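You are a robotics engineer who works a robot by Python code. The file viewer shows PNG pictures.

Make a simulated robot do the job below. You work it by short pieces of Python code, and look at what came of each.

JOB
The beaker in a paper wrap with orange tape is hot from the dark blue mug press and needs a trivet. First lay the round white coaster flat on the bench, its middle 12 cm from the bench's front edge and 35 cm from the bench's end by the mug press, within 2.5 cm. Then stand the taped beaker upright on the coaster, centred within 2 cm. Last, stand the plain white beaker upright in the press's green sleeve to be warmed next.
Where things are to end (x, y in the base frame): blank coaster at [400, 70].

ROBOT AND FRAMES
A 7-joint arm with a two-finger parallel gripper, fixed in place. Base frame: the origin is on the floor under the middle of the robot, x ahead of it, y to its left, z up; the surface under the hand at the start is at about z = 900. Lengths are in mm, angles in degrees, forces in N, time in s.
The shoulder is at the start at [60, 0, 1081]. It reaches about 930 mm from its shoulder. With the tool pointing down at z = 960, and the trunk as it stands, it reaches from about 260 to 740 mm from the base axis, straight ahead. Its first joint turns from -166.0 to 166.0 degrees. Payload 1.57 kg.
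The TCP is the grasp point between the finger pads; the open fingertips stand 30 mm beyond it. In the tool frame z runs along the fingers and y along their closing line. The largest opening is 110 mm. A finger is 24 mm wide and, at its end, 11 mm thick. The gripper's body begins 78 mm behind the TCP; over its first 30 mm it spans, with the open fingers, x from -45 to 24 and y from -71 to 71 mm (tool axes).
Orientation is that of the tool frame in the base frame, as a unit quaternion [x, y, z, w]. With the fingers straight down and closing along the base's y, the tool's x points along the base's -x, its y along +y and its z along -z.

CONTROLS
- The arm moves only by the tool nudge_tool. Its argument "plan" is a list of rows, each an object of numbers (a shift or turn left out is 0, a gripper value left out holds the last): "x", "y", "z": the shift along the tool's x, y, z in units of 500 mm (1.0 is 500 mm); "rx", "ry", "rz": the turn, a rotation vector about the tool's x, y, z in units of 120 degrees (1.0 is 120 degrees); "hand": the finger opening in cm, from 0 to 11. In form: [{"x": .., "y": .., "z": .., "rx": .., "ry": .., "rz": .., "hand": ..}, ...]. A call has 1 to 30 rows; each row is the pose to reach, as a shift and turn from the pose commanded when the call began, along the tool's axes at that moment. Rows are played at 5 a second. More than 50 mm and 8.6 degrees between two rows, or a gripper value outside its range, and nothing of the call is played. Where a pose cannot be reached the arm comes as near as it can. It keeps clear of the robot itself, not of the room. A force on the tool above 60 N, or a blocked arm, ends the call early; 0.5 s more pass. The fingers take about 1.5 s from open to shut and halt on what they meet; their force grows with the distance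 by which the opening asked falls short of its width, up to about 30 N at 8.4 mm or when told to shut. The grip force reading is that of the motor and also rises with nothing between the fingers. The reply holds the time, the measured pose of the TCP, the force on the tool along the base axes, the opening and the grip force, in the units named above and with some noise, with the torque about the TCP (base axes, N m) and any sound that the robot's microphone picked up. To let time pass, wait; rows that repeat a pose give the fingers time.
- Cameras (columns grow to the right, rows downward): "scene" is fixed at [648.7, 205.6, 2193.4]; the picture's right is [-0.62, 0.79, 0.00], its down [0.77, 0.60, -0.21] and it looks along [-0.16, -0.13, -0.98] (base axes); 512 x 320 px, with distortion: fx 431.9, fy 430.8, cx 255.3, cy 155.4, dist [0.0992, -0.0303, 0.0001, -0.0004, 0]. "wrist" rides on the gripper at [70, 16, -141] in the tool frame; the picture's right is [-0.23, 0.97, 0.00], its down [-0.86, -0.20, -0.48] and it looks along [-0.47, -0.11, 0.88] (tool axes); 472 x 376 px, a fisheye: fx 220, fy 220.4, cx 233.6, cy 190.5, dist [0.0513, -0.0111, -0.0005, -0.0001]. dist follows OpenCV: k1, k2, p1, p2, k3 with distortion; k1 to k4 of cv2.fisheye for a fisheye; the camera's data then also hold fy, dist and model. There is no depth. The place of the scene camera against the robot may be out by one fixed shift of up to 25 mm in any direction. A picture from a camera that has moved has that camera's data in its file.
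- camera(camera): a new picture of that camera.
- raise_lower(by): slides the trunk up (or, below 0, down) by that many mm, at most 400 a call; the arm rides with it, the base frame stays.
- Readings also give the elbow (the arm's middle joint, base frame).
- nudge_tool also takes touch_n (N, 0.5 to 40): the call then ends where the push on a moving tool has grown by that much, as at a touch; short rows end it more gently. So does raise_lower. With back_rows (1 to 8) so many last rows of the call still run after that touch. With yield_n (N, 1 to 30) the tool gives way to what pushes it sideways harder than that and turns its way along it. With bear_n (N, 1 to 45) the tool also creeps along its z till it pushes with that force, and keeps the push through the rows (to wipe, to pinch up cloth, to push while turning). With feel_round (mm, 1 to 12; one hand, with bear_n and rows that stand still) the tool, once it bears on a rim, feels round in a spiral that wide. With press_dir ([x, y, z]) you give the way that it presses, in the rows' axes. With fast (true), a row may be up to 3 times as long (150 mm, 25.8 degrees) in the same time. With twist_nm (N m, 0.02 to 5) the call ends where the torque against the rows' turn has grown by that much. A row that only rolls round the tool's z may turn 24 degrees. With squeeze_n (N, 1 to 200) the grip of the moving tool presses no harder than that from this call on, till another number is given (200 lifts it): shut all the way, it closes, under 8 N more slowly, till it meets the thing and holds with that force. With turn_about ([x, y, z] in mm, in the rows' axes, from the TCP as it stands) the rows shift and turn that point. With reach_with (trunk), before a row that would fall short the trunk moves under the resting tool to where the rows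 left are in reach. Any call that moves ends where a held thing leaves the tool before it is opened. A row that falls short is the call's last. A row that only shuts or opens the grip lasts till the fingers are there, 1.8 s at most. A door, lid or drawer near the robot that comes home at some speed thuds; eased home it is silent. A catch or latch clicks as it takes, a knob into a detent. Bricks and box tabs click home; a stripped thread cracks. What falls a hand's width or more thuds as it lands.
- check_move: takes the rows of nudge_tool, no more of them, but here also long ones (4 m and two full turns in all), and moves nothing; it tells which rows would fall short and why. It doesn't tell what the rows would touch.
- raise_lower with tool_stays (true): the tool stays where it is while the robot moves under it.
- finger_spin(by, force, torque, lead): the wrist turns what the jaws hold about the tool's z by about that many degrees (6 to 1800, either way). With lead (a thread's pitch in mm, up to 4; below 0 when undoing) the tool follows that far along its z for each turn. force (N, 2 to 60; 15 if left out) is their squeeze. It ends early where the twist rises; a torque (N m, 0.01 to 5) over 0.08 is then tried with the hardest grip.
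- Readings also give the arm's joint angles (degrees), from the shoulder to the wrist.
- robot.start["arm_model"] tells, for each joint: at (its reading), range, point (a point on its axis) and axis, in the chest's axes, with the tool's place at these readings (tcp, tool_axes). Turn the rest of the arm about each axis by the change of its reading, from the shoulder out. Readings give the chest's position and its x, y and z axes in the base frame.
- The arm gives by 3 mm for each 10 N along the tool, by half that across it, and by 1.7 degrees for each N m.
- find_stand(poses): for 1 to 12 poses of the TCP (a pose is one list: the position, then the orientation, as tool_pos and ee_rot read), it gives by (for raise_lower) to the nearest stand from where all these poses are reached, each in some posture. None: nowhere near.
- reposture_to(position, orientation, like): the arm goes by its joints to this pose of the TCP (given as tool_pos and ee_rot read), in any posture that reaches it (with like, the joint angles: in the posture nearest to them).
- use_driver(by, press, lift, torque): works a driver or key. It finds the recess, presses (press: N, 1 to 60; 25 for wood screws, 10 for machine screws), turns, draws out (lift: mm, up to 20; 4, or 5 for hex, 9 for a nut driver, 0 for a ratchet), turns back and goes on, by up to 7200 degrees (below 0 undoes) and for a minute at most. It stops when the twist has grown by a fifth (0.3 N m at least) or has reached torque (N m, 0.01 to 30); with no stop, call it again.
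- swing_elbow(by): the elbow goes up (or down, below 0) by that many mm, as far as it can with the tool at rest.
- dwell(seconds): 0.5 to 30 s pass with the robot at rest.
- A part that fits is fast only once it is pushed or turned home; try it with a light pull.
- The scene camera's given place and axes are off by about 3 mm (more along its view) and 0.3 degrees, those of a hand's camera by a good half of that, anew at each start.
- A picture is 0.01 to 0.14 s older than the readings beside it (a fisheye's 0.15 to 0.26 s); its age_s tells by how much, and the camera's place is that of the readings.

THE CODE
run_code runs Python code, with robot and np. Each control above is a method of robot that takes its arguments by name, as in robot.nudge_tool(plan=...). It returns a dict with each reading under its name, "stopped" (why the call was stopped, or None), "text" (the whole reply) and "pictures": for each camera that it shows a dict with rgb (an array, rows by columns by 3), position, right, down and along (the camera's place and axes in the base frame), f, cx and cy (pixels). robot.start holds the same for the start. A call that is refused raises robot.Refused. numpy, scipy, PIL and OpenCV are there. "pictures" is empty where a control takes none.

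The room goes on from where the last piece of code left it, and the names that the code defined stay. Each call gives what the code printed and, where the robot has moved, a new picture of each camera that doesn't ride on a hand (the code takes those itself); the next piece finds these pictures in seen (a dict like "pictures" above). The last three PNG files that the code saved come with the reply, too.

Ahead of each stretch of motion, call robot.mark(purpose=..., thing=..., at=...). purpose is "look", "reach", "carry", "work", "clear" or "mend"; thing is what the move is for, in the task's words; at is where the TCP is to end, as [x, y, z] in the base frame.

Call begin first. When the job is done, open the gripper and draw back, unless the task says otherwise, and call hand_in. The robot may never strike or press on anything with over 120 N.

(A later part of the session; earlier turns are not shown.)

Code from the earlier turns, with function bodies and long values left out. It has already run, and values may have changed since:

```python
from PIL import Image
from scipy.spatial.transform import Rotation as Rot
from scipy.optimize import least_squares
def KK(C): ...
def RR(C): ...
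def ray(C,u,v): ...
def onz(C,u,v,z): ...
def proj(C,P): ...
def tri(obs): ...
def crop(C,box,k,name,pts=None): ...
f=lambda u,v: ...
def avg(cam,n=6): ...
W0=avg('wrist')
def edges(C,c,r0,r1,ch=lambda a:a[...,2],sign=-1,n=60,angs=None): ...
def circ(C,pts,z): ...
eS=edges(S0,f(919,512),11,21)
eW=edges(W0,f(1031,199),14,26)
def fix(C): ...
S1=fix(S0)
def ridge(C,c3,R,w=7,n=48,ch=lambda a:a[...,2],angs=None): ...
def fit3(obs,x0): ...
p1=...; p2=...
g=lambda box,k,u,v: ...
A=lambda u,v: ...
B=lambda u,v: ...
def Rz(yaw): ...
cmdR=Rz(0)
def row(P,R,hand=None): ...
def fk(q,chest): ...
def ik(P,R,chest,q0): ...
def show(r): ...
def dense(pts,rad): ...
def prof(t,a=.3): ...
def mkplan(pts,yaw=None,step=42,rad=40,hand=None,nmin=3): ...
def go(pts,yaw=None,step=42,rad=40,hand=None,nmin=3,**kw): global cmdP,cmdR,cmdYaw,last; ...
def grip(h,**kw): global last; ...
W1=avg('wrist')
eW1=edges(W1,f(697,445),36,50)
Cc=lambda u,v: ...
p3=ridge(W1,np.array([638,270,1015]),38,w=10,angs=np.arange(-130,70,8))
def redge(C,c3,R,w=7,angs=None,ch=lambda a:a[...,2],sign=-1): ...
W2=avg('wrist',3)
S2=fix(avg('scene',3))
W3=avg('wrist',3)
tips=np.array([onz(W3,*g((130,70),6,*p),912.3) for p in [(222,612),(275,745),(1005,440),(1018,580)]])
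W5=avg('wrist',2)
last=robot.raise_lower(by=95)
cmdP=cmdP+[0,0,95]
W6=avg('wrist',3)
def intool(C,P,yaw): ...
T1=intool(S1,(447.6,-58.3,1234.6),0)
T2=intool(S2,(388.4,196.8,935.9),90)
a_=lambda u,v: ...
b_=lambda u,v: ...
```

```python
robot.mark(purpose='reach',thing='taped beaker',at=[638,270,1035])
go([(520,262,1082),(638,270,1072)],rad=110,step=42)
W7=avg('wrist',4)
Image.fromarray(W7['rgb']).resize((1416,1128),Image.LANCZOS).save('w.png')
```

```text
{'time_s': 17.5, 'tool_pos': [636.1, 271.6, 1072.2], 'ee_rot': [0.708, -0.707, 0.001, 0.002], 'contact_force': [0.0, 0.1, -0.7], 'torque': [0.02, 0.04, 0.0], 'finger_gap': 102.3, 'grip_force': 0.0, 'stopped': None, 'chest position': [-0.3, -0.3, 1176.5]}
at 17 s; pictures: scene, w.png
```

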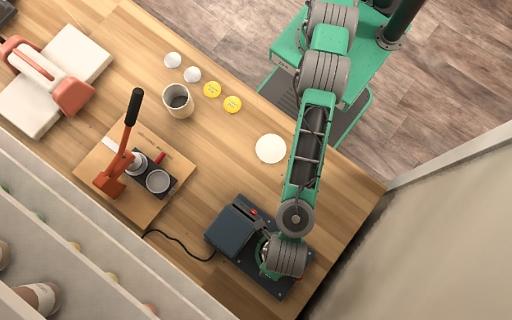

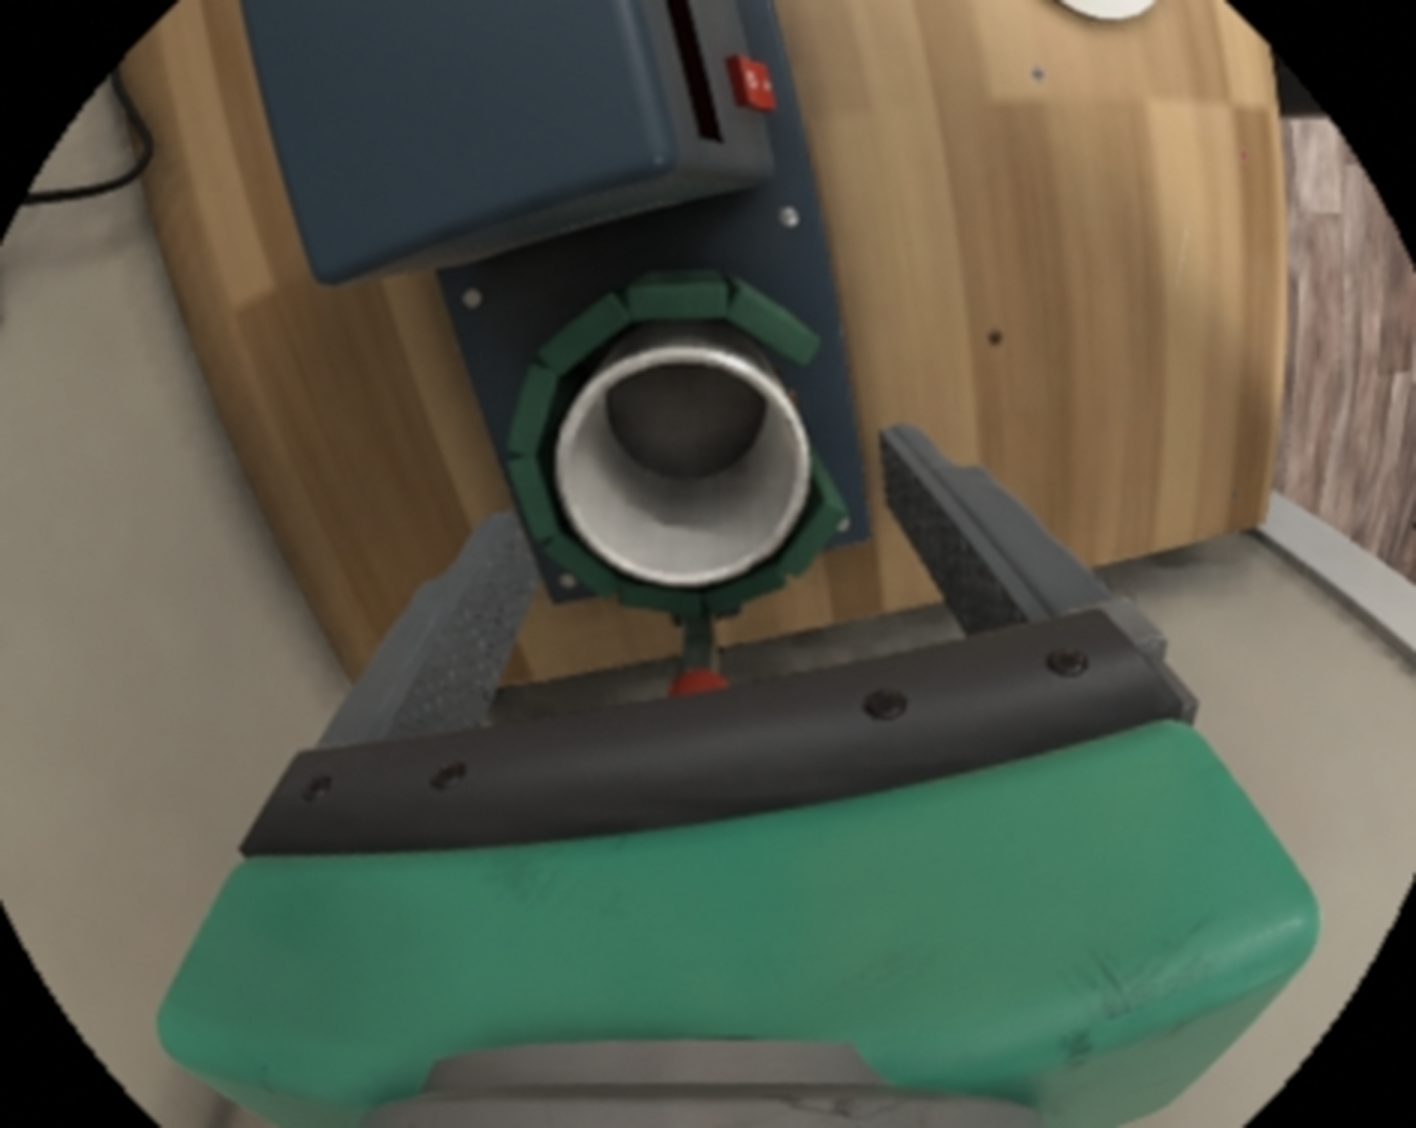

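```python
p7=ridge(W7,[639,270,1016],38,w=6)
for z in (1013,1016,1019):print(z,circ(W7,p7,z))
print(fit3([(W7,p7),(W1,p3)],[638,270,1016,38]),fit3([(W7,p7),(W0,p2)],[638,270,1016,38]))
w1=lambda u,v:g((0,195),8,u,v)
for n,a,b in [('end outer',f(820,341),w1(478,612)),('joint outer',f(733,284),w1(297,495)),('screw',f(789,216),w1(662,20))]:
    print(n,tri([(W7,*a),(W1,*b)]))
print(tri([(W7,*f(807,366)),(W0,*B(450,432))]),tri([(W7,*f(807,366)),(W2,*f(107,923))]),tri([(W7,*f(807,366)),(W1,*w1(472,633))]))
print([onz(W7,*f(*p),922) for p in [(789,216),(472,298),(567,581),(843,523)]])
print(circ(W7,[f(*p) for p in [(807,366),(727,318),(631,320),(560,371),(538,453),(559,530)]],1003))
crop(W7,(160,80,300,240),7,'a.png',p7)
print(robot.camera(camera='wrist')['tool_pos'])
```

```text
1013 (array([643.3, 268.9,  38.5]), 0.37)
1016 (array([643. , 267.9,  37.9]), 0.37)
1019 (array([642.7, 266.9,  37.3]), 0.36)
(array([ 642.7,  268.6, 1015.8,   37.6]), 1.68) (array([ 642.3,  270.7, 1011.5,   38.1]), 1.46)
end outer (array([ 591.4,  241.1, 1005.1]), [np.float64(2.5350538878335063), np.float64(2.535053887833575)])
joint outer (array([ 614.4,  218.6, 1004.9]), [np.float64(2.9324870955811644), np.float64(2.9324870955811266)])
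screw (array([582.8, 199.6, 921.3]), [np.float64(1.710167977920708), np.float64(1.7101679779207652)])
(array([ 597.3,  246.7, 1002.3]), [np.float64(0.34824872900552073), np.float64(0.34824872900561793)]) (array([ 598.2,  245. , 1005.8]), [np.float64(0.6537081744658755), np.float64(0.6537081744659182)]) (array([ 597.4,  246.9, 1004.9]), [np.float64(1.1436714684527485), np.float64(1.1436714684527889)])
[array([583.4, 198. , 922. ]), array([724.3, 198. , 922. ]), array([724.7, 343.2, 922. ]), array([583.3, 342.8, 922. ])]
(array([642.9, 270.5,  51.1]), 0.55)
Traceback (most recent call last):
  File "code18", line 12, in <module>
    print(robot.camera(camera='wrist')['tool_pos'])
          ~~~~~~~~~~~~~~~~~~~~~~~~~~~~^^^^^^^^^^^^
KeyError: 'tool_pos'
at 17 s; pictures: a.png
```

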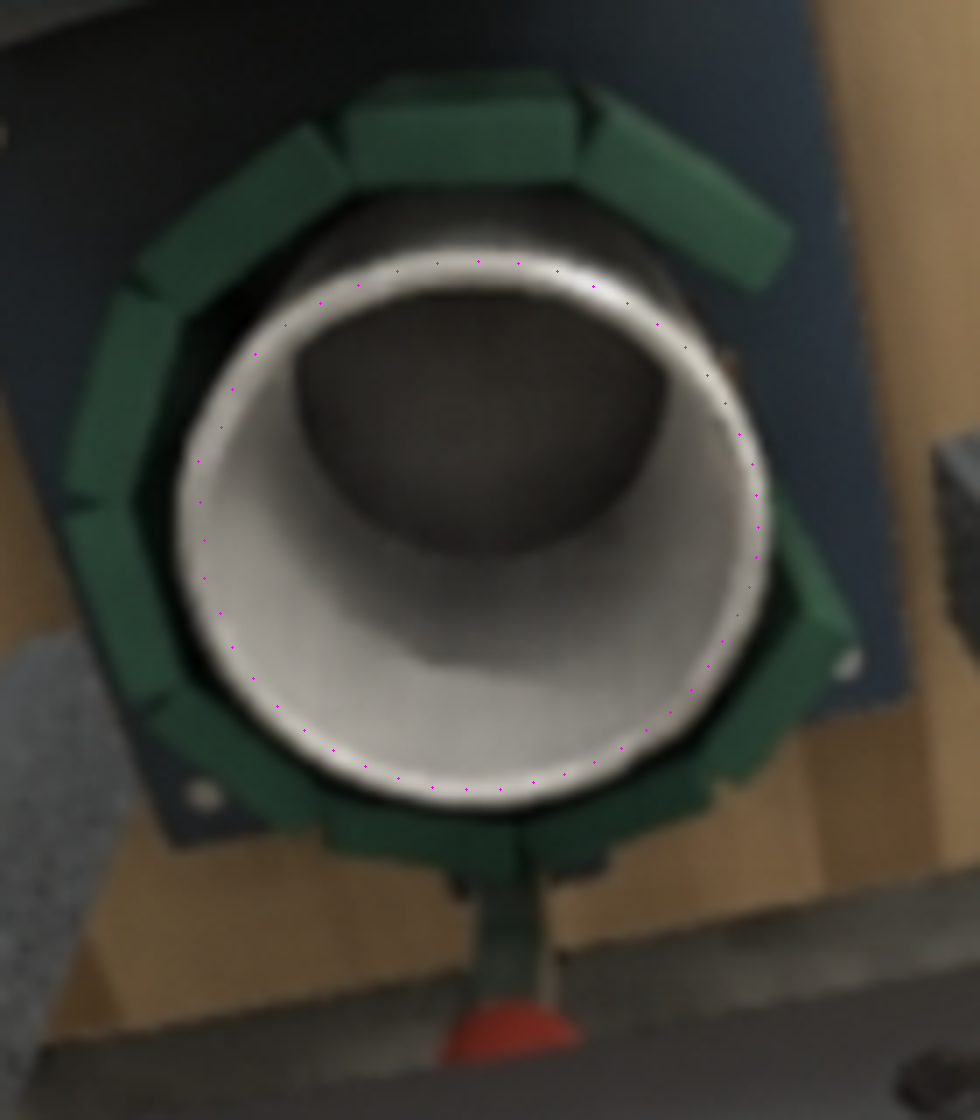

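```python
S7=fix(avg('scene',4));print('coaster in scene',circ(S7,redge(S7,[400,70,906],46,8),906))
def blob(C,uv,r=3):
    im=C['rgb'].astype(float);u,v=[int(round(a)) for a in uv];p=im[v-r:v+r+1,u-r:u+r+1]
    bg=np.median(np.r_[p[0],p[-1],p[:,0],p[:,-1]],0);w=np.linalg.norm(p-bg,axis=2);w=np.clip(w-.45*w.max(),0,None)
    yy,xx=np.mgrid[v-r:v+r+1,u-r:u+r+1];return ((w*xx).sum()/w.sum(),(w*yy).sum()/w.sum())
pts={'dot':[(S1,f(923,634)),(W0,f(1124,316)),(W1,f(522,664)),(W7,f(995,338))],
'dot2':[(S1,f(845,524)),(W0,f(975,280)),(W1,f(509,349)),(W6,f(644,591)),(W7,f(1038,74))],
'pink':[(W0,Cc(280,41)),(W1,f(894,375)),(W2,f(944,415)),(W6,f(919,609)),(W7,f(1244,154))],
'screw2':[(S1,A(591,331)),(W0,B(127,275)),(W1,f(249,593)),(W2,f(180,657)),(W7,f(789,216))],
'screw3':[(S1,A(351,650)),(W7,f(472,298))],'screw4':[(S1,A(679,914)),(W7,f(567,581))],'screw':[(S1,A(917,587)),(W0,B(558,197))]}
pts={k:[(C,blob(C,uv)) for C,uv in v] for k,v in pts.items()}
def cen(C,e,z): return (C,tuple(proj(C,[*circ(C,e,z)[0][:2],z])[0]))
pts['c0']=[cen(S1,eS,906),cen(W0,eW,906),cen(W1,eW1,906)]
pts['c2']=[cen(C,redge(C,[400,70,906],46,6),906) for C in (S7,W5,W6)]
pts['rim']=[cen(S1,p1,1016),cen(W0,p2,1016),cen(W7,p7,1016),cen(W1,p3,1017)]
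pts['plain']=[cen(C,ridge(C,[461,-233.6,993],38),993) for C in (S1,W0)]
pts['sl']=[(S1,A(679,409)),(W7,f(820,341)),(W1,w1(478,612))]
pts['slin']=[(S1,A(681,443)),(W7,f(807,366)),(W1,w1(472,633)),(W0,B(450,432)),(W2,f(107,923))]
names=list(pts);X0=np.array([tri([(C,*uv) for C,uv in pts[k]])[0] for k in names])
def adj(C,x):
    D=dict(C);R=RR(C);p=x[:6] if C['model']=='fisheye' else x[6:12]
    D['position']=C['position']+R.T@p[:3];D['right'],D['down'],D['along']=Rot.from_rotvec(np.radians(p[3:])).as_matrix()@R;return D
tipuv=proj(W3,tips.mean(0))[0]
def res(x):
    X=x[12:].reshape(-1,3);o=[x[:3]/2,x[3:6]/.3,x[6:9]/12,x[9:12]/.3]
    for k,P in zip(names,X):
        for C,uv in pts[k]:o.append((proj(adj(C,x),P)[0]-uv)/.5)
        if k in('dot','dot2','pink'):o.append([(P[2]-900.5)/1])
        if k=='c2':o.append((P-[400,69.7,904.5])/1)
    o.append((proj(adj(W3,x),[429,146.2,912.3])[0]-tipuv)/1.2)
    return np.concatenate(o)
r=least_squares(res,np.r_[np.zeros(12),X0.ravel()],loss='soft_l1');CAL=r.x[:12]
print([round(a,2) for a in CAL.tolist()],np.std(r.fun))
for k,P in zip(names,r.x[12:].reshape(-1,3)):print(k,P)
print(circ(adj(W7,CAL),p7,1016),W7['position'],W3['position'],W1['position'],cmdP)
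```

```text
coaster in scene (array([397.2,  69.7,  46.9]), 0.39)
[-0.37, 1.15, -0.88, 0.01, 0.02, -0.48, -2.57, 3.08, -3.34, -0.02, -0.03, -0.54] 1.3067652005980293
dot [487.5 273.6 899.2]
dot2 [445.5 146.1 900.3]
pink [318.3 186.8 900.2]
screw2 [582.1 199.4 922.5]
screw3 [724.3 198.1 921.6]
screw4 [725.3 343.9 921.3]
screw [582.9 345.7 925.3]
c0 [390.4 197.8 906.4]
c2 [400.7  71.4 905.3]
rim [ 643.3  269.5 1015.6]
plain [ 461.2 -235.5  989.2]
sl [ 591.7  240.5 1005.4]
slin [ 598.5  246.4 1005.7]
(array([643.4, 268.9,  38.2]), 0.37) [ 622.2  201.2 1212.9] [ 413.9   77.7 1081.6] [ 372.6  127.1 1124.8] [ 638.  270. 1072.]
at 17 s; pictures: none, as the robot has not moved
```

```python
robot.mark(purpose='reach',thing='taped beaker',at=[642.5,269.3,1037])
go([(643,268.6,1058),(643,268.6,1036)],step=15,rad=8,touch_n=4)
W8=adj(avg('wrist',3),CAL)
p8=ridge(W8,[643,269,1016],38,w=6);print(circ(W8,p8,1016),W8['position'])
crop(W8,(130,70,340,240),6,'w.png')
```

```text
{'time_s': 19.2, 'tool_pos': [643.3, 270.4, 1038.0], 'ee_rot': [0.707, -0.707, 0.0, 0.0], 'contact_force': [-1.6, -0.8, 2.2], 'torque': [0.01, -0.12, -0.06], 'finger_gap': 102.2, 'grip_force': 0.0, 'stopped': None, 'chest position': [-0.7, -0.6, 1176.6]}
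resync [ 643.   268.6 1036. ]
(array([642.3, 268.2,  37.4]), 0.45) [ 630.3  200.3 1178.7]
at 19 s; pictures: scene, w.png
```

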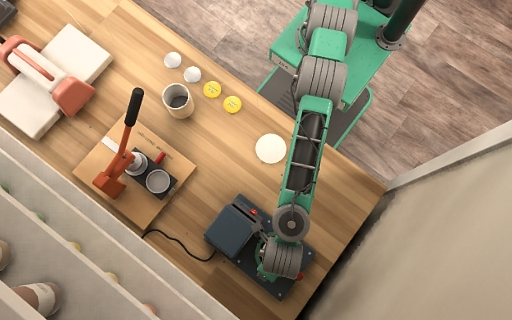

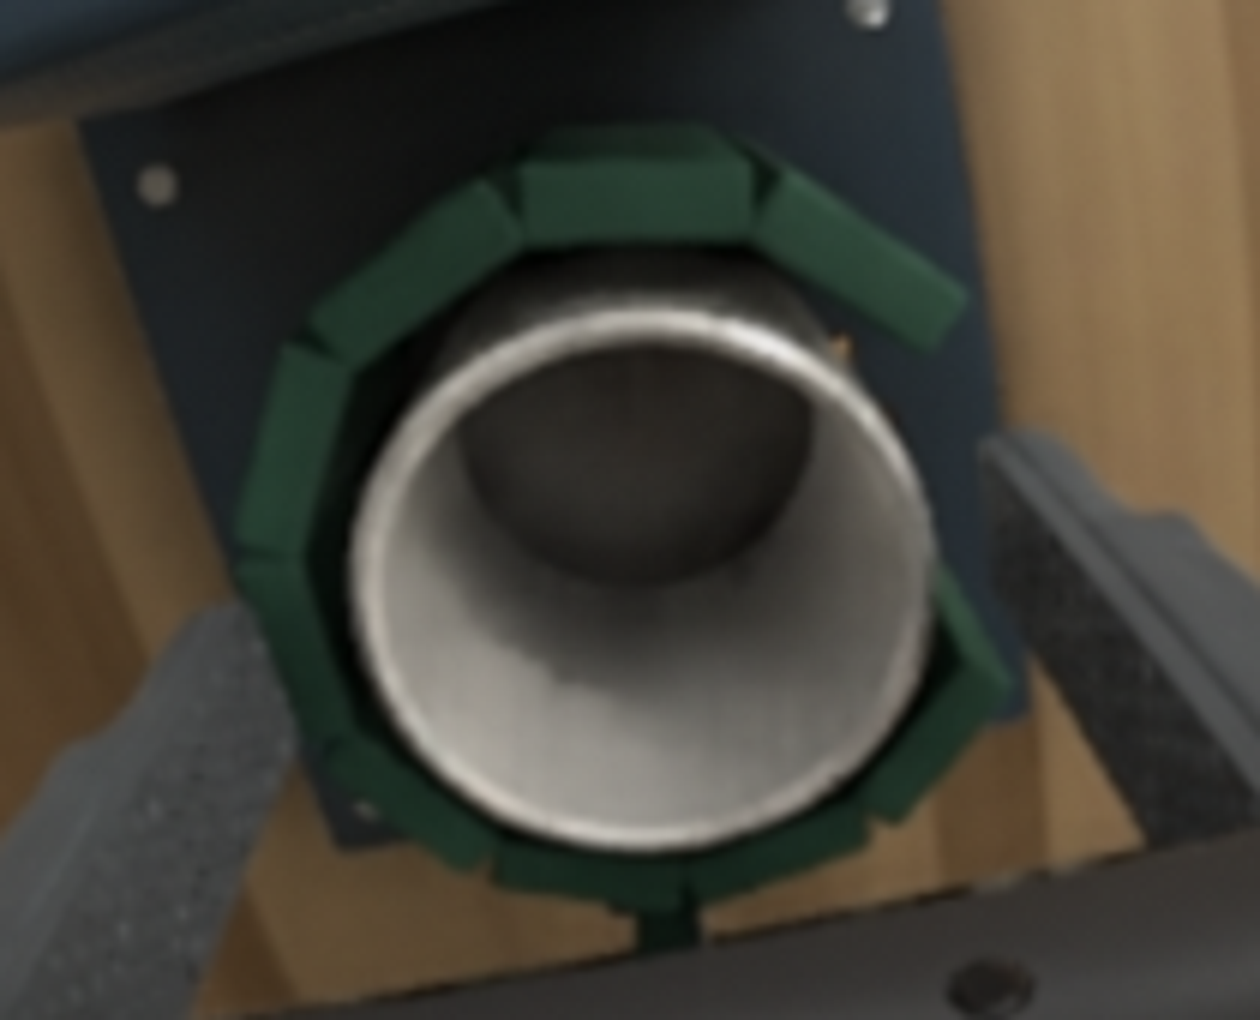

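```python
cmdP=np.array([643,268.6,1036.])
W7a=adj(W7,CAL);an=list(range(-30,160,5))
o7=redge(W7a,[643.4,269,1016],41,4,angs=an+list(range(170,330,5)));o8=redge(W8,[642.3,268.3,1016],41,4,angs=an+list(range(170,330,5)))
for z in (1012,1016,1020):print(z,circ(W7a,o7,z),circ(W8,o8,z))
w8=lambda u,v:g((130,70),6,u,v);w7=lambda u,v:g((160,80),7,u,v)
for a,b in [((968,297),(794,236)),((930,354),(760,295)),((305,556),(132,503)),((353,367),(185,318)),((1010,683),(858,635))]:
    print(tri([(W8,*w8(*a)),(W7a,*w7(*b))]),onz(W8,*w8(*a),1007))
print('tips',[onz(W8,*w8(*p),1008) for p in [(245,607),(298,742),(982,445),(997,585)]])
W1a=adj(W1,CAL);W2a=adj(W2,CAL)
for z in (1013,1015,1017,1019):print(z,circ(W1a,p3,z))
print(tri([(W8,*w8(968,297)),(W1a,*w1(478,612))]),tri([(W8,*w8(930,354)),(W1a,*w1(472,633))]))
aa=np.radians(np.arange(0,360,6))
crop(W2,(0,230,100,350),9,'a.png',np.r_[proj(W2a,np.c_[642.5+40*np.cos(aa),269+40*np.sin(aa),np.full(60,1016)]),proj(W2a,np.c_[642.5+52*np.cos(aa),270+52*np.sin(aa),np.full(60,1006)])])
```

```text
1012 (array([644.3, 270.7,  41.2]), 0.3) (array([642.9, 270.3,  40.4]), 0.43)
1016 (array([643.9, 269.4,  40.4]), 0.29) (array([642.6, 268.6,  39.4]), 0.42)
1020 (array([643.4, 268. ,  39.5]), 0.28) (array([642.3, 267. ,  38.5]), 0.41)
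(array([ 592.9,  238.9, 1010. ]), [np.float64(0.12252031430551355), np.float64(0.12252031430563949)]) [ 592.2  239.4 1007. ]
(array([ 598.1,  246.9, 1004.7]), [np.float64(0.20114188308236577), np.float64(0.20114188308251274)]) [ 598.5  246.1 1007. ]
(array([693.3, 257.5, 995.7]), [np.float64(1.011951629041957), np.float64(1.0119516290420978)]) [ 688.4  254.  1007. ]
(array([681.5, 235.1, 978.2]), [np.float64(0.7824444173133612), np.float64(0.7824444173133615)]) [ 673.4  230.  1007. ]
(array([590.8, 305.1, 994.1]), [np.float64(0.302669263001063), np.float64(0.30266926300112135)]) [ 593.3  297.6 1007. ]
tips [array([ 699.3,  258.9, 1008. ]), array([ 699.3,  281.7, 1008. ]), array([ 593.4,  259.8, 1008. ]), array([ 593.8,  280.9, 1008. ])]
1013 (array([649.8, 274.6,  38.2]), 0.28)
1015 (array([644.9, 272. ,  37.5]), 0.27)
1017 (array([640.1, 269.4,  36.9]), 0.27)
1019 (array([635.2, 266.8,  36.2]), 0.26)
(array([ 591.5,  240.9, 1006.2]), [np.float64(1.3454324384341707), np.float64(1.3454324384341423)]) (array([ 598.1,  246.7, 1005.7]), [np.float64(0.25461145990517836), np.float64(0.25461145990513506)])
at 19 s; pictures: a.png
```

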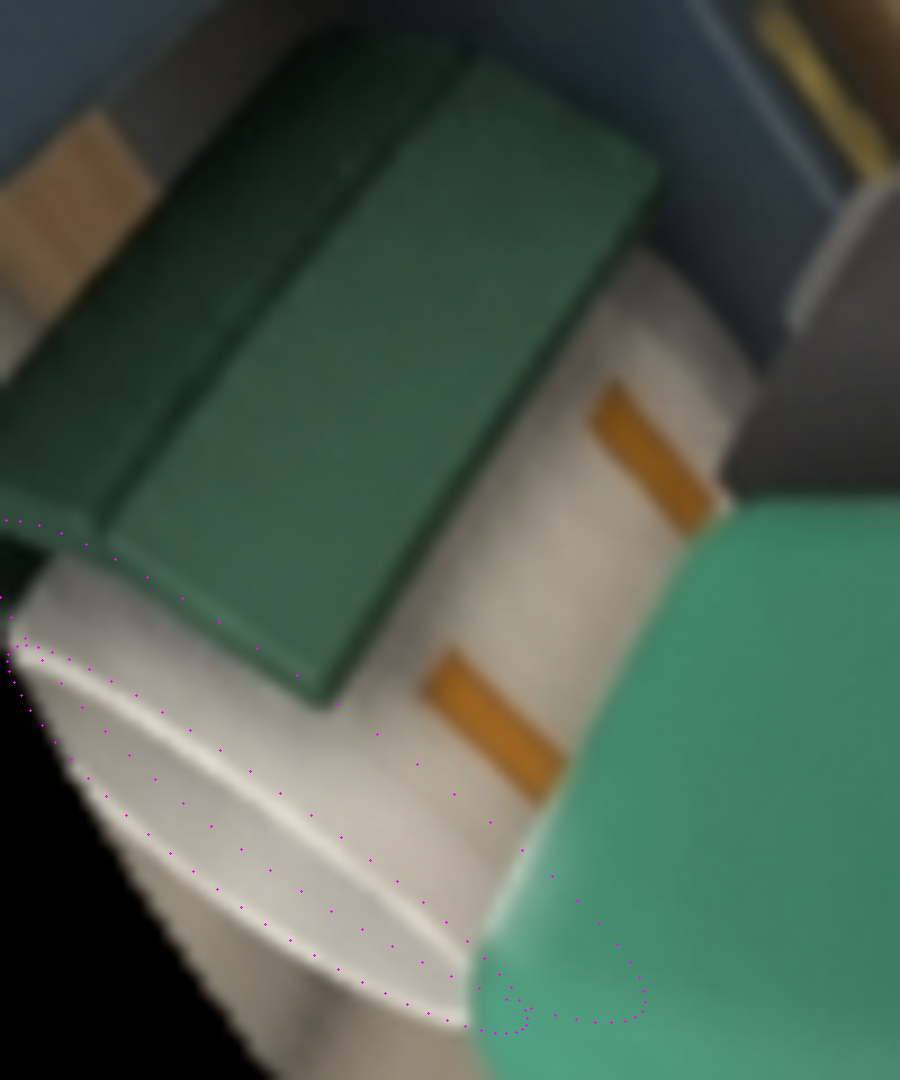

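```python
robot.mark(purpose='reach',thing='taped beaker',at=[641,269,1038])
P=cmdP+[-2.3,-1.3,0.6]
last=robot.nudge_tool(plan=[row(P,cmdR,95),row(P,cmdR,0)],squeeze_n=28);cmdP=P;show(last)
W9=adj(avg('wrist',3),CAL)
print(circ(W9,redge(W9,[642,268.5,1016],40,4),1016),W9['position'])
crop(W9,(130,70,340,240),6,'w.png')
```

```text
{'time_s': 20.9, 'tool_pos': [641.0, 267.7, 1038.0], 'ee_rot': [-0.706, 0.708, -0.001, 0.003], 'contact_force': [0.2, -1.5, 2.8], 'torque': [-0.18, -0.26, -0.03], 'finger_gap': 77.8, 'grip_force': 30.2, 'stopped': None, 'chest position': [-0.6, -0.5, 1176.5]}
(array([643. , 270.9,  40.1]), 0.67) [ 625.5  198.4 1177.8]
at 21 s; pictures: scene, w.png
```

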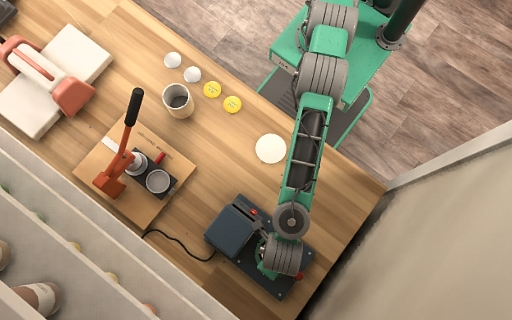

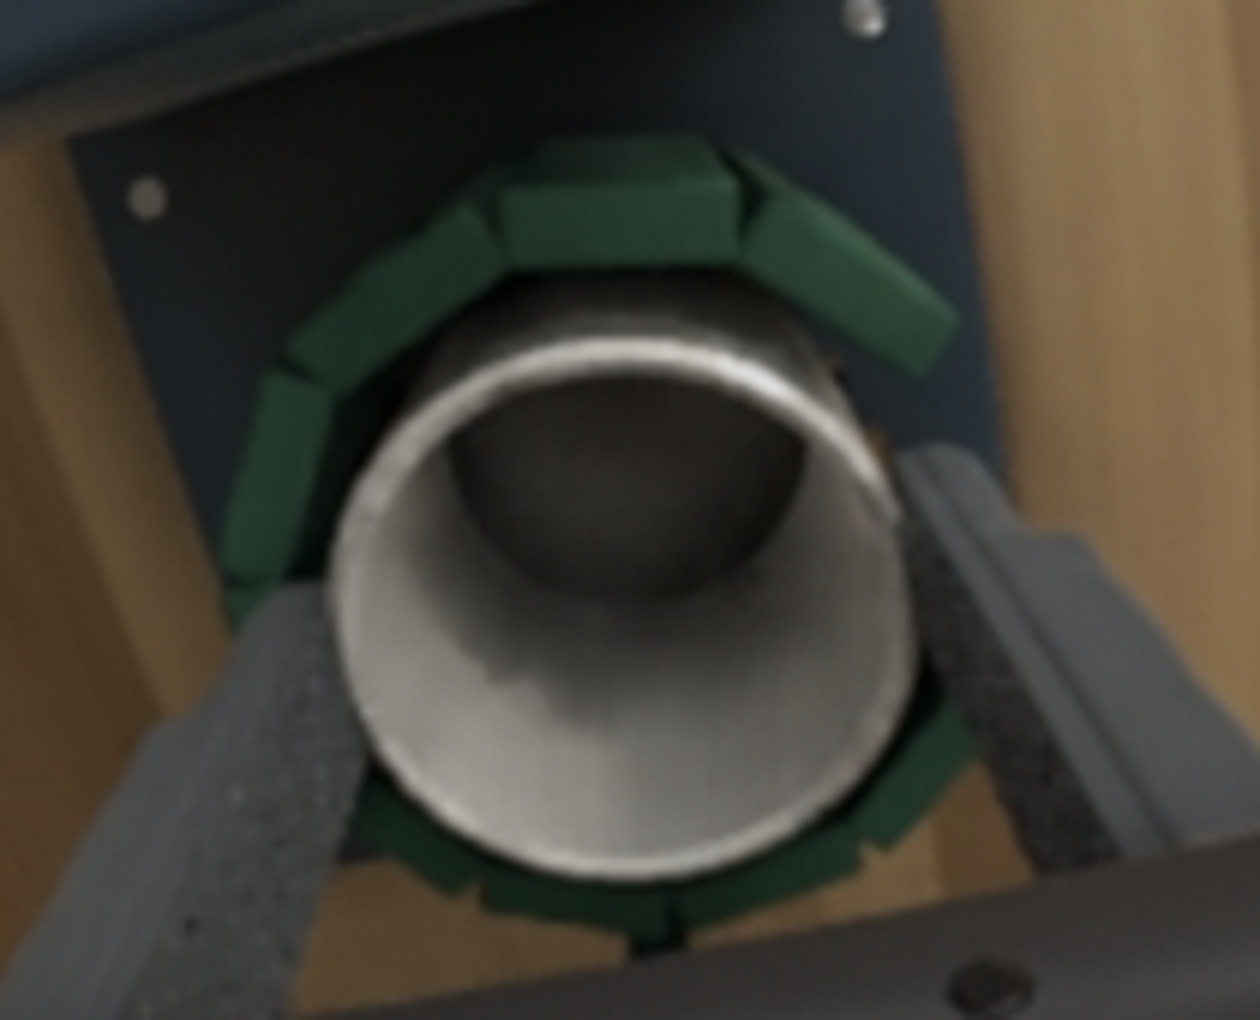

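```python
robot.mark(purpose='carry',thing='taped beaker',at=[641,268,1145])
go([(641,267.5,1144)],step=22)
W10=adj(avg('wrist',3),CAL);z=last['tool_pos'][2]-22
print(circ(W10,redge(W10,[642,270,z],40,4),z),W10['position'])
crop(W10,(130,70,340,240),6,'w.png')
S10=fix(avg('scene',3));print('coaster in scene',circ(S10,redge(S10,[397,70,906],46,8),906))
```

```text
{'time_s': 22.8, 'tool_pos': [641.2, 266.0, 1145.8], 'ee_rot': [-0.707, 0.707, 0.0, 0.001], 'contact_force': [0.7, -0.7, -3.1], 'torque': [-0.01, -0.02, -0.01], 'finger_gap': 77.8, 'grip_force': 29.6, 'stopped': None, 'chest position': [-0.1, -0.3, 1176.5]}
(array([643.9, 269.3,  40. ]), 0.8) [ 627.   197.3 1286. ]
coaster in scene (array([397.2,  69.7,  46.9]), 0.39)
at 23 s; pictures: scene, w.png
```

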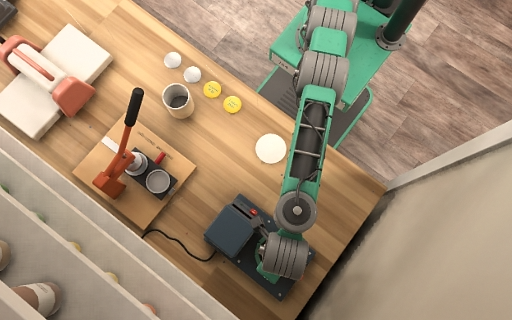

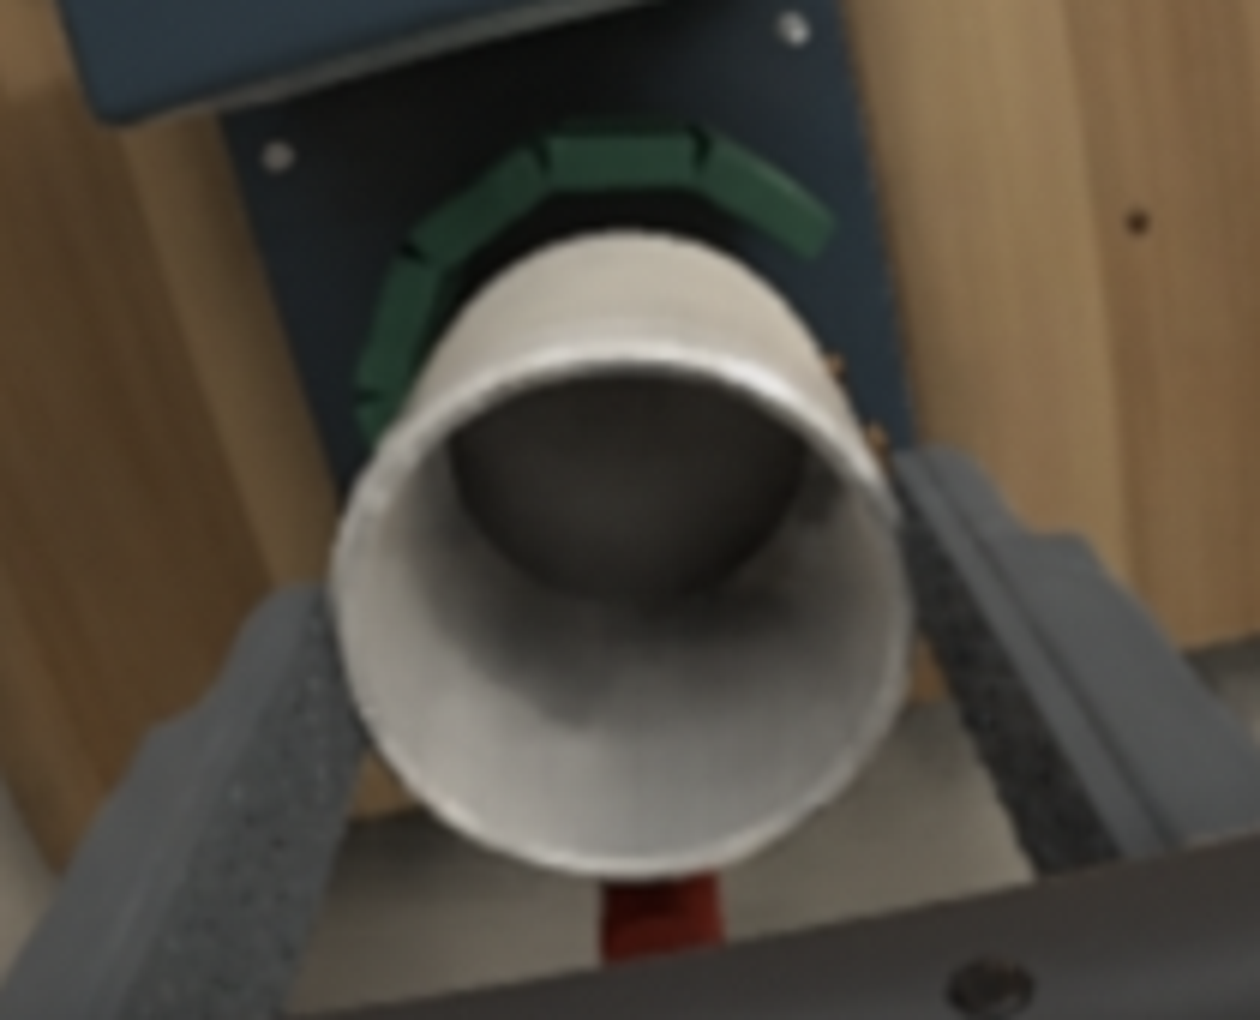

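```python
robot.mark(purpose='carry',thing='taped beaker',at=[400,68,1022])
go([(505,260,1144),(400.3,68.5,1090),(400.3,68.5,1033)],step=36,rad=[90,45])
W11=adj(avg('wrist',3),CAL);z=last['tool_pos'][2]-22
print(circ(W11,redge(W11,[401,70,z],40,4),z),W11['position'])
crop(W11,(130,70,340,240),6,'w.png')
S11=fix(avg('scene',3));crop(S11,(230,90,320,180),10,'s.png')
```

```text
{'time_s': 26.0, 'tool_pos': [400.7, 69.9, 1033.2], 'ee_rot': [-0.707, 0.707, 0.0, 0.002], 'contact_force': [0.1, -0.1, -2.9], 'torque': [-0.05, -0.02, 0.04], 'finger_gap': 77.8, 'grip_force': 29.8, 'stopped': None, 'chest position': [-0.4, -0.4, 1176.5]}
(array([404.3,  72.2,  40.4]), 1.12) [ 387.4   -0.6 1174.1]
at 26 s; pictures: scene, w.png, s.png
```

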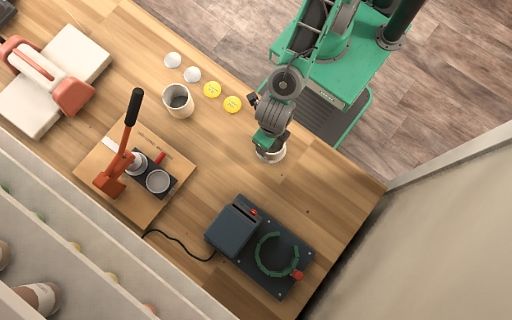

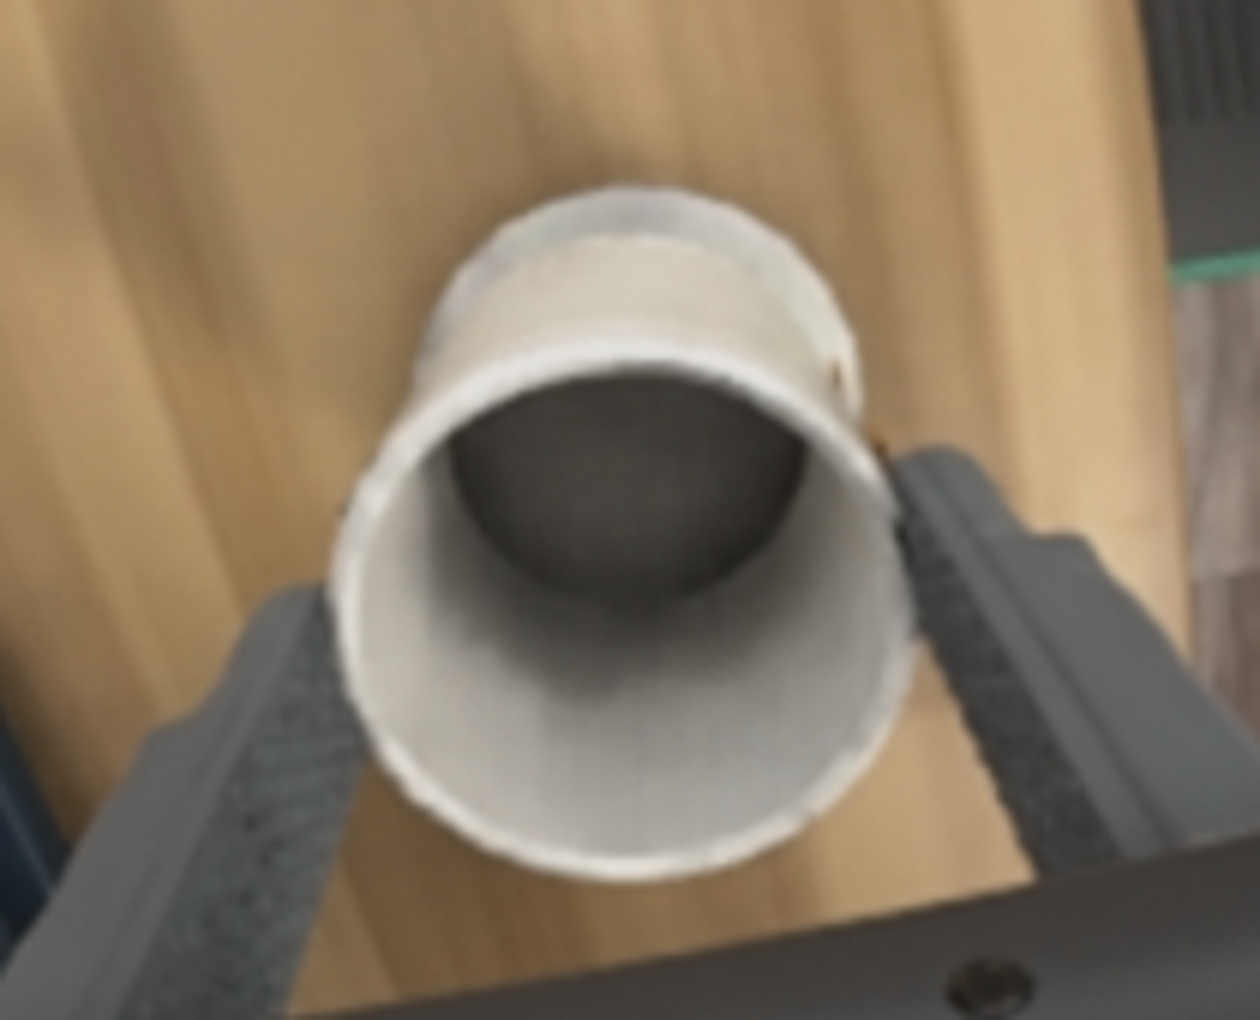

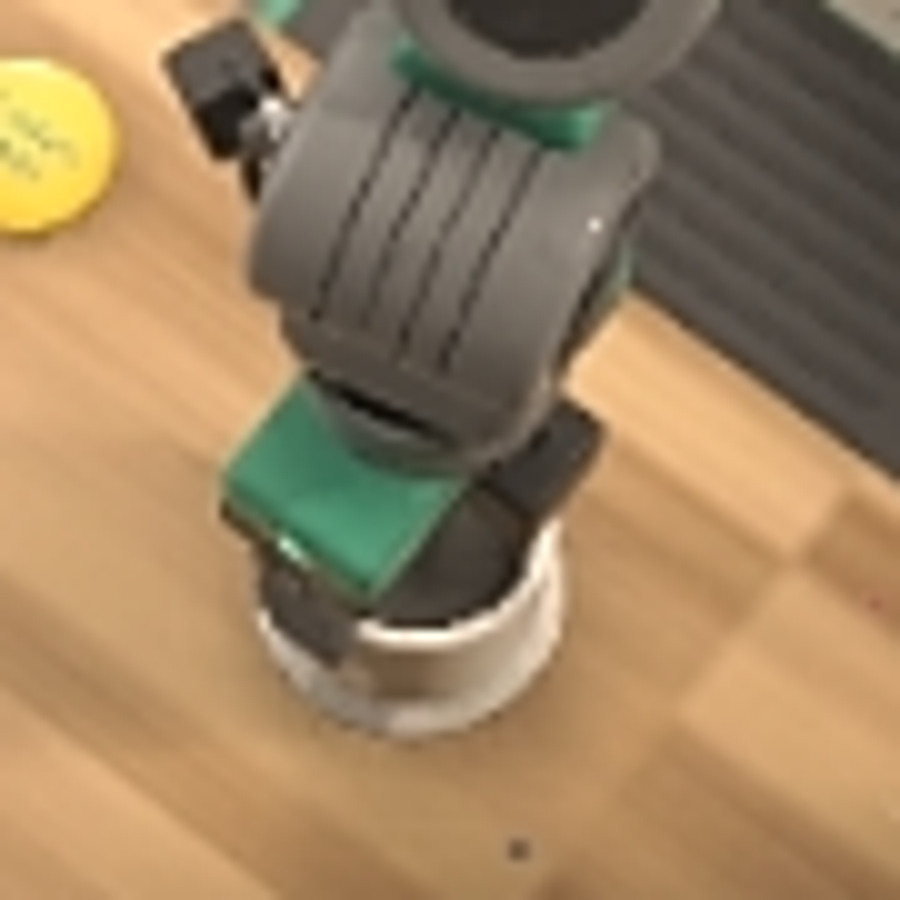

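```python
robot.mark(purpose='carry',thing='taped beaker',at=[399,68,1022])
go([(398.5,67,1026),(398.5,67,1018)],step=4,rad=4,touch_n=3)
W12=adj(avg('wrist',3),CAL);crop(W12,(130,70,340,240),6,'w.png')
```

```text
{'time_s': 27.6, 'tool_pos': [399.5, 66.0, 1022.3], 'ee_rot': [-0.707, 0.707, 0.0, 0.002], 'contact_force': [-0.5, -0.1, -2.4], 'torque': [0.01, -0.02, -0.01], 'finger_gap': 77.8, 'grip_force': 30.0, 'stopped': "stopped in row 5: the force on the tool changed by as much as was asked; the commanded pose now lies on the row's line, as far along as the tool got", 'chest position': [-0.4, -0.4, 1176.5]}
resync [ 398.5   67.  1018. ]
at 28 s; pictures: scene, w.png
```

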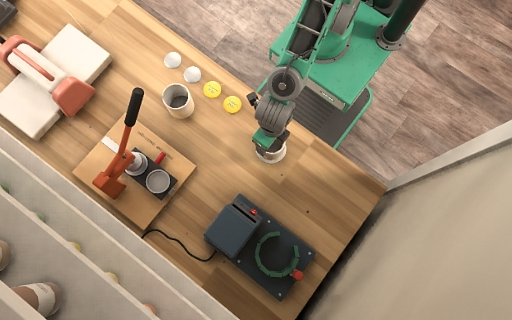

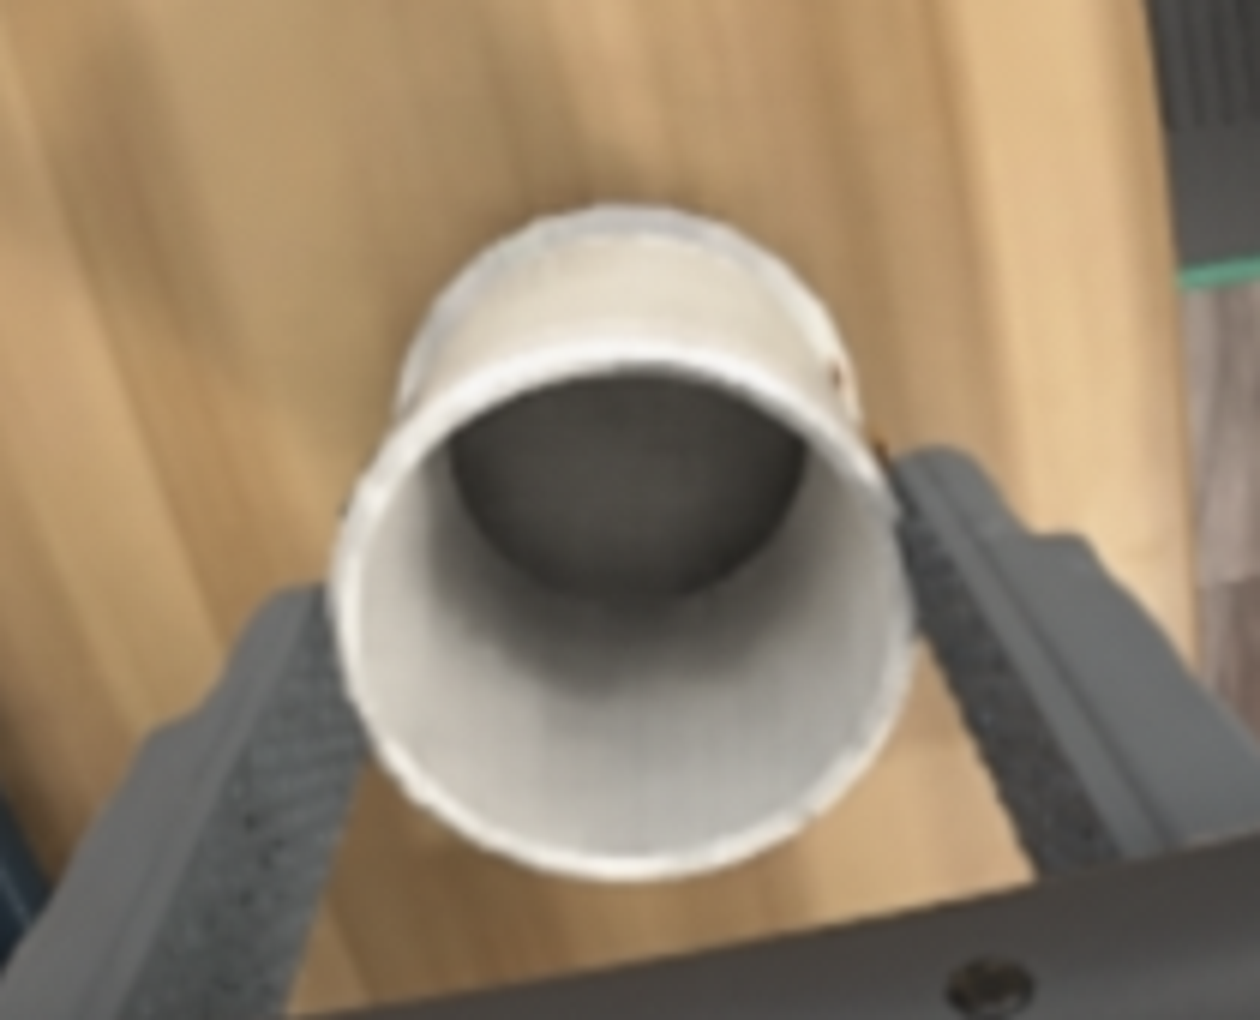

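```python
cmdP=np.array([398.8,66.7,1022.])
robot.mark(purpose='clear',thing='taped beaker',at=[399,67,1055])
grip(102)
S13=fix(avg('scene',2));cb,sd=circ(S13,ridge(S13,[461,-233.6,993],38),993);print(cb,sd)
assert sd<.8 and last['finger_gap']>98
robot.mark(purpose='reach',thing='plain white beaker',at=[461,-234,1017])
go([(398.8,66.7,1062),(461,-234,1062),(461,-234,1042)],step=40,rad=[24,20])
W13=adj(avg('wrist',4),CAL)
Image.fromarray(W13['rgb']).resize((1416,1128),Image.LANCZOS).save('w.png')
p13=ridge(W13,[462,-235,995],38,w=7)
for z in (991,995,999):print(z,circ(W13,p13,z))
print(W13['position'])
```

```text
{'time_s': 28.6, 'tool_pos': [399.6, 66.0, 1022.2], 'ee_rot': [-0.707, 0.707, 0.0, 0.002], 'contact_force': [0.1, -0.5, -0.1], 'torque': [-0.02, -0.01, 0.01], 'finger_gap': 102.0, 'grip_force': 0.0, 'stopped': None, 'chest position': [-0.4, -0.4, 1176.5]}
[ 461.2 -234.2   38.3] 0.7
{'time_s': 31.4, 'tool_pos': [462.1, -236.1, 1040.5], 'ee_rot': [-0.707, 0.707, 0.0, 0.003], 'contact_force': [0.0, -0.1, 0.4], 'torque': [0.01, 0.02, -0.01], 'finger_gap': 102.0, 'grip_force': 0.2, 'stopped': None, 'chest position': [-0.4, -0.5, 1176.5]}
resync [ 461. -234. 1042.]
991 (array([ 464. , -230.8,   38.4]), 0.27)
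995 (array([ 463.7, -232.3,   37.6]), 0.27)
999 (array([ 463.3, -233.9,   36.8]), 0.26)
[ 446.7 -304.8 1182.1]
at 31 s; pictures: scene, w.png
```

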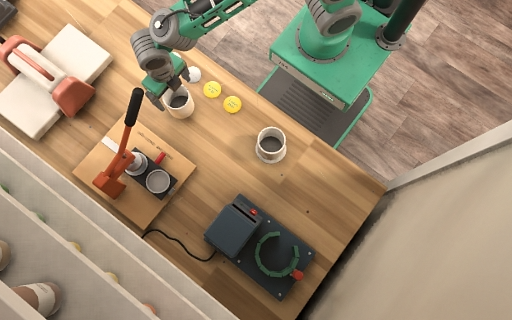

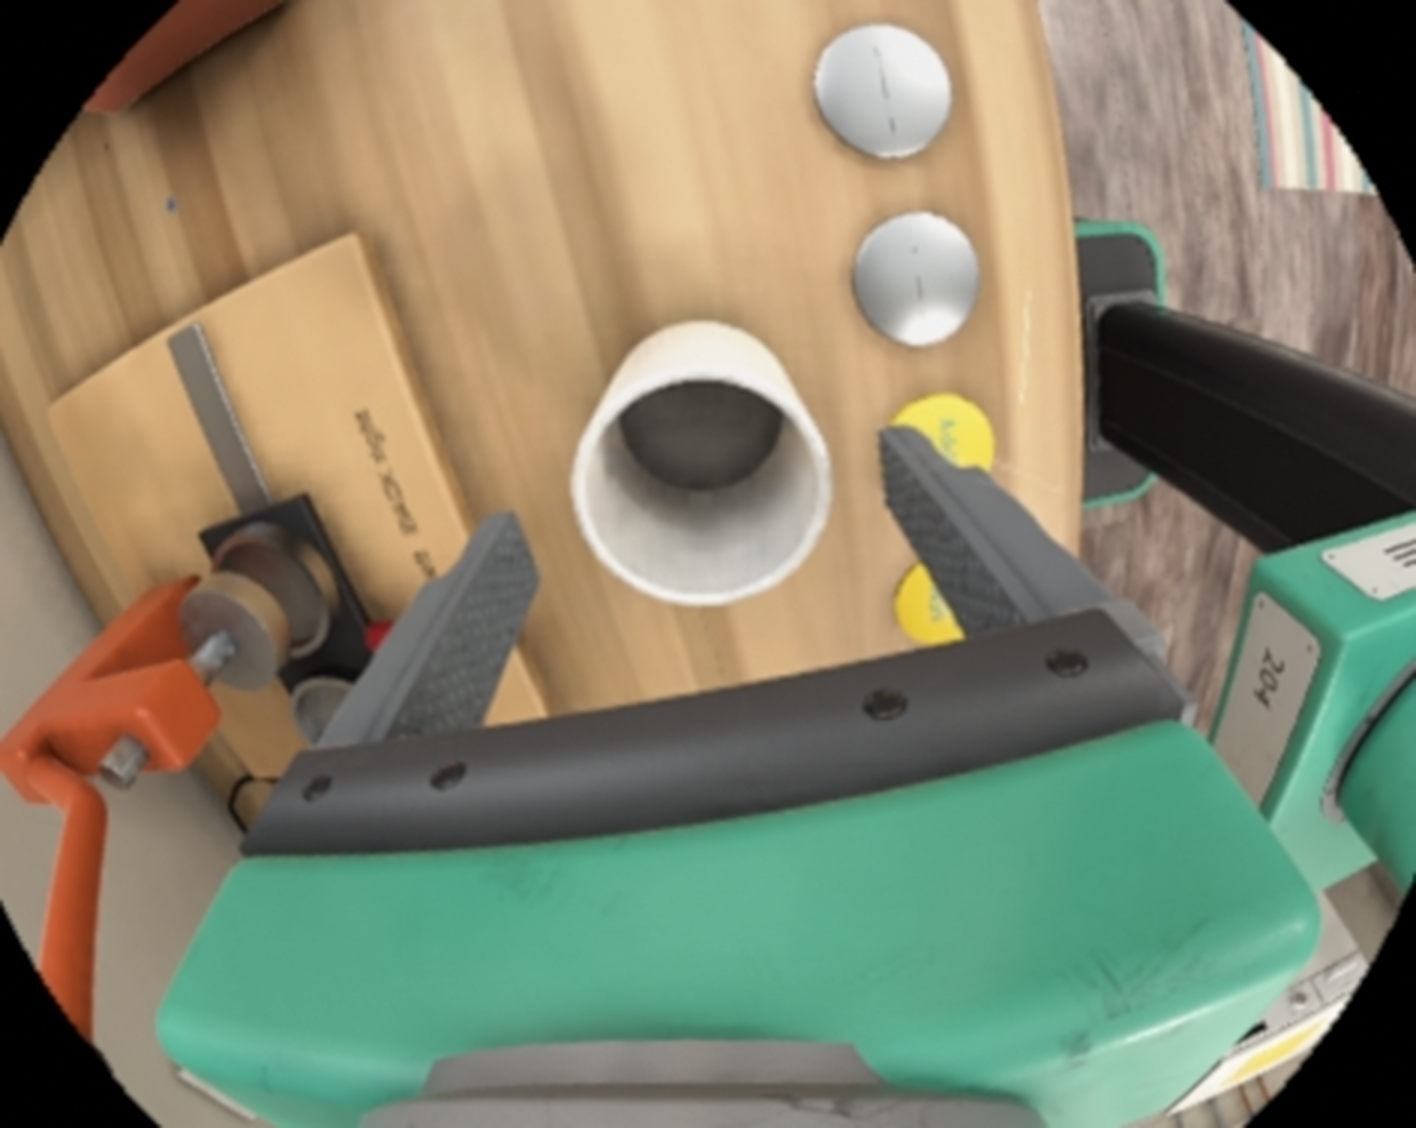

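```python
cmdP=np.array([461,-234,1042.])
robot.mark(purpose='reach',thing='plain white beaker',at=[461,-233,1017])
go([(460.8,-232.5,1017.2)],step=12,touch_n=4)
W14=adj(avg('wrist',3),CAL);cb,sd=circ(W14,ridge(W14,[463.5,-232.3,995],38,w=6),995);print(cb,sd,W14['position'])
if sd<.8 and np.linalg.norm(cb[:2]-[2.5,1]-last['tool_pos'][:2])<3.5 and abs(last['tool_pos'][2]-1017)<1.3:
    grip(0,squeeze_n=28)
W14=adj(avg('wrist',3),CAL);crop(W14,(130,70,340,240),6,'w.png')
print(circ(W14,ridge(W14,[463.5,-232.3,995],38,w=6),995),W14['position'])
```

```text
{'time_s': 32.8, 'tool_pos': [461.9, -233.4, 1015.5], 'ee_rot': [-0.707, 0.707, 0.0, 0.003], 'contact_force': [0.5, 0.0, -0.7], 'torque': [0.02, 0.01, -0.01], 'finger_gap': 102.0, 'grip_force': 0.0, 'stopped': None, 'chest position': [-0.4, -0.5, 1176.5]}
[ 464.2 -231.7   37.4] 0.39 [ 446.2 -302.5 1156.4]
(array([ 464.2, -231.7,   37.4]), 0.42) [ 446.2 -302.5 1156.4]
at 33 s; pictures: scene, w.png
```

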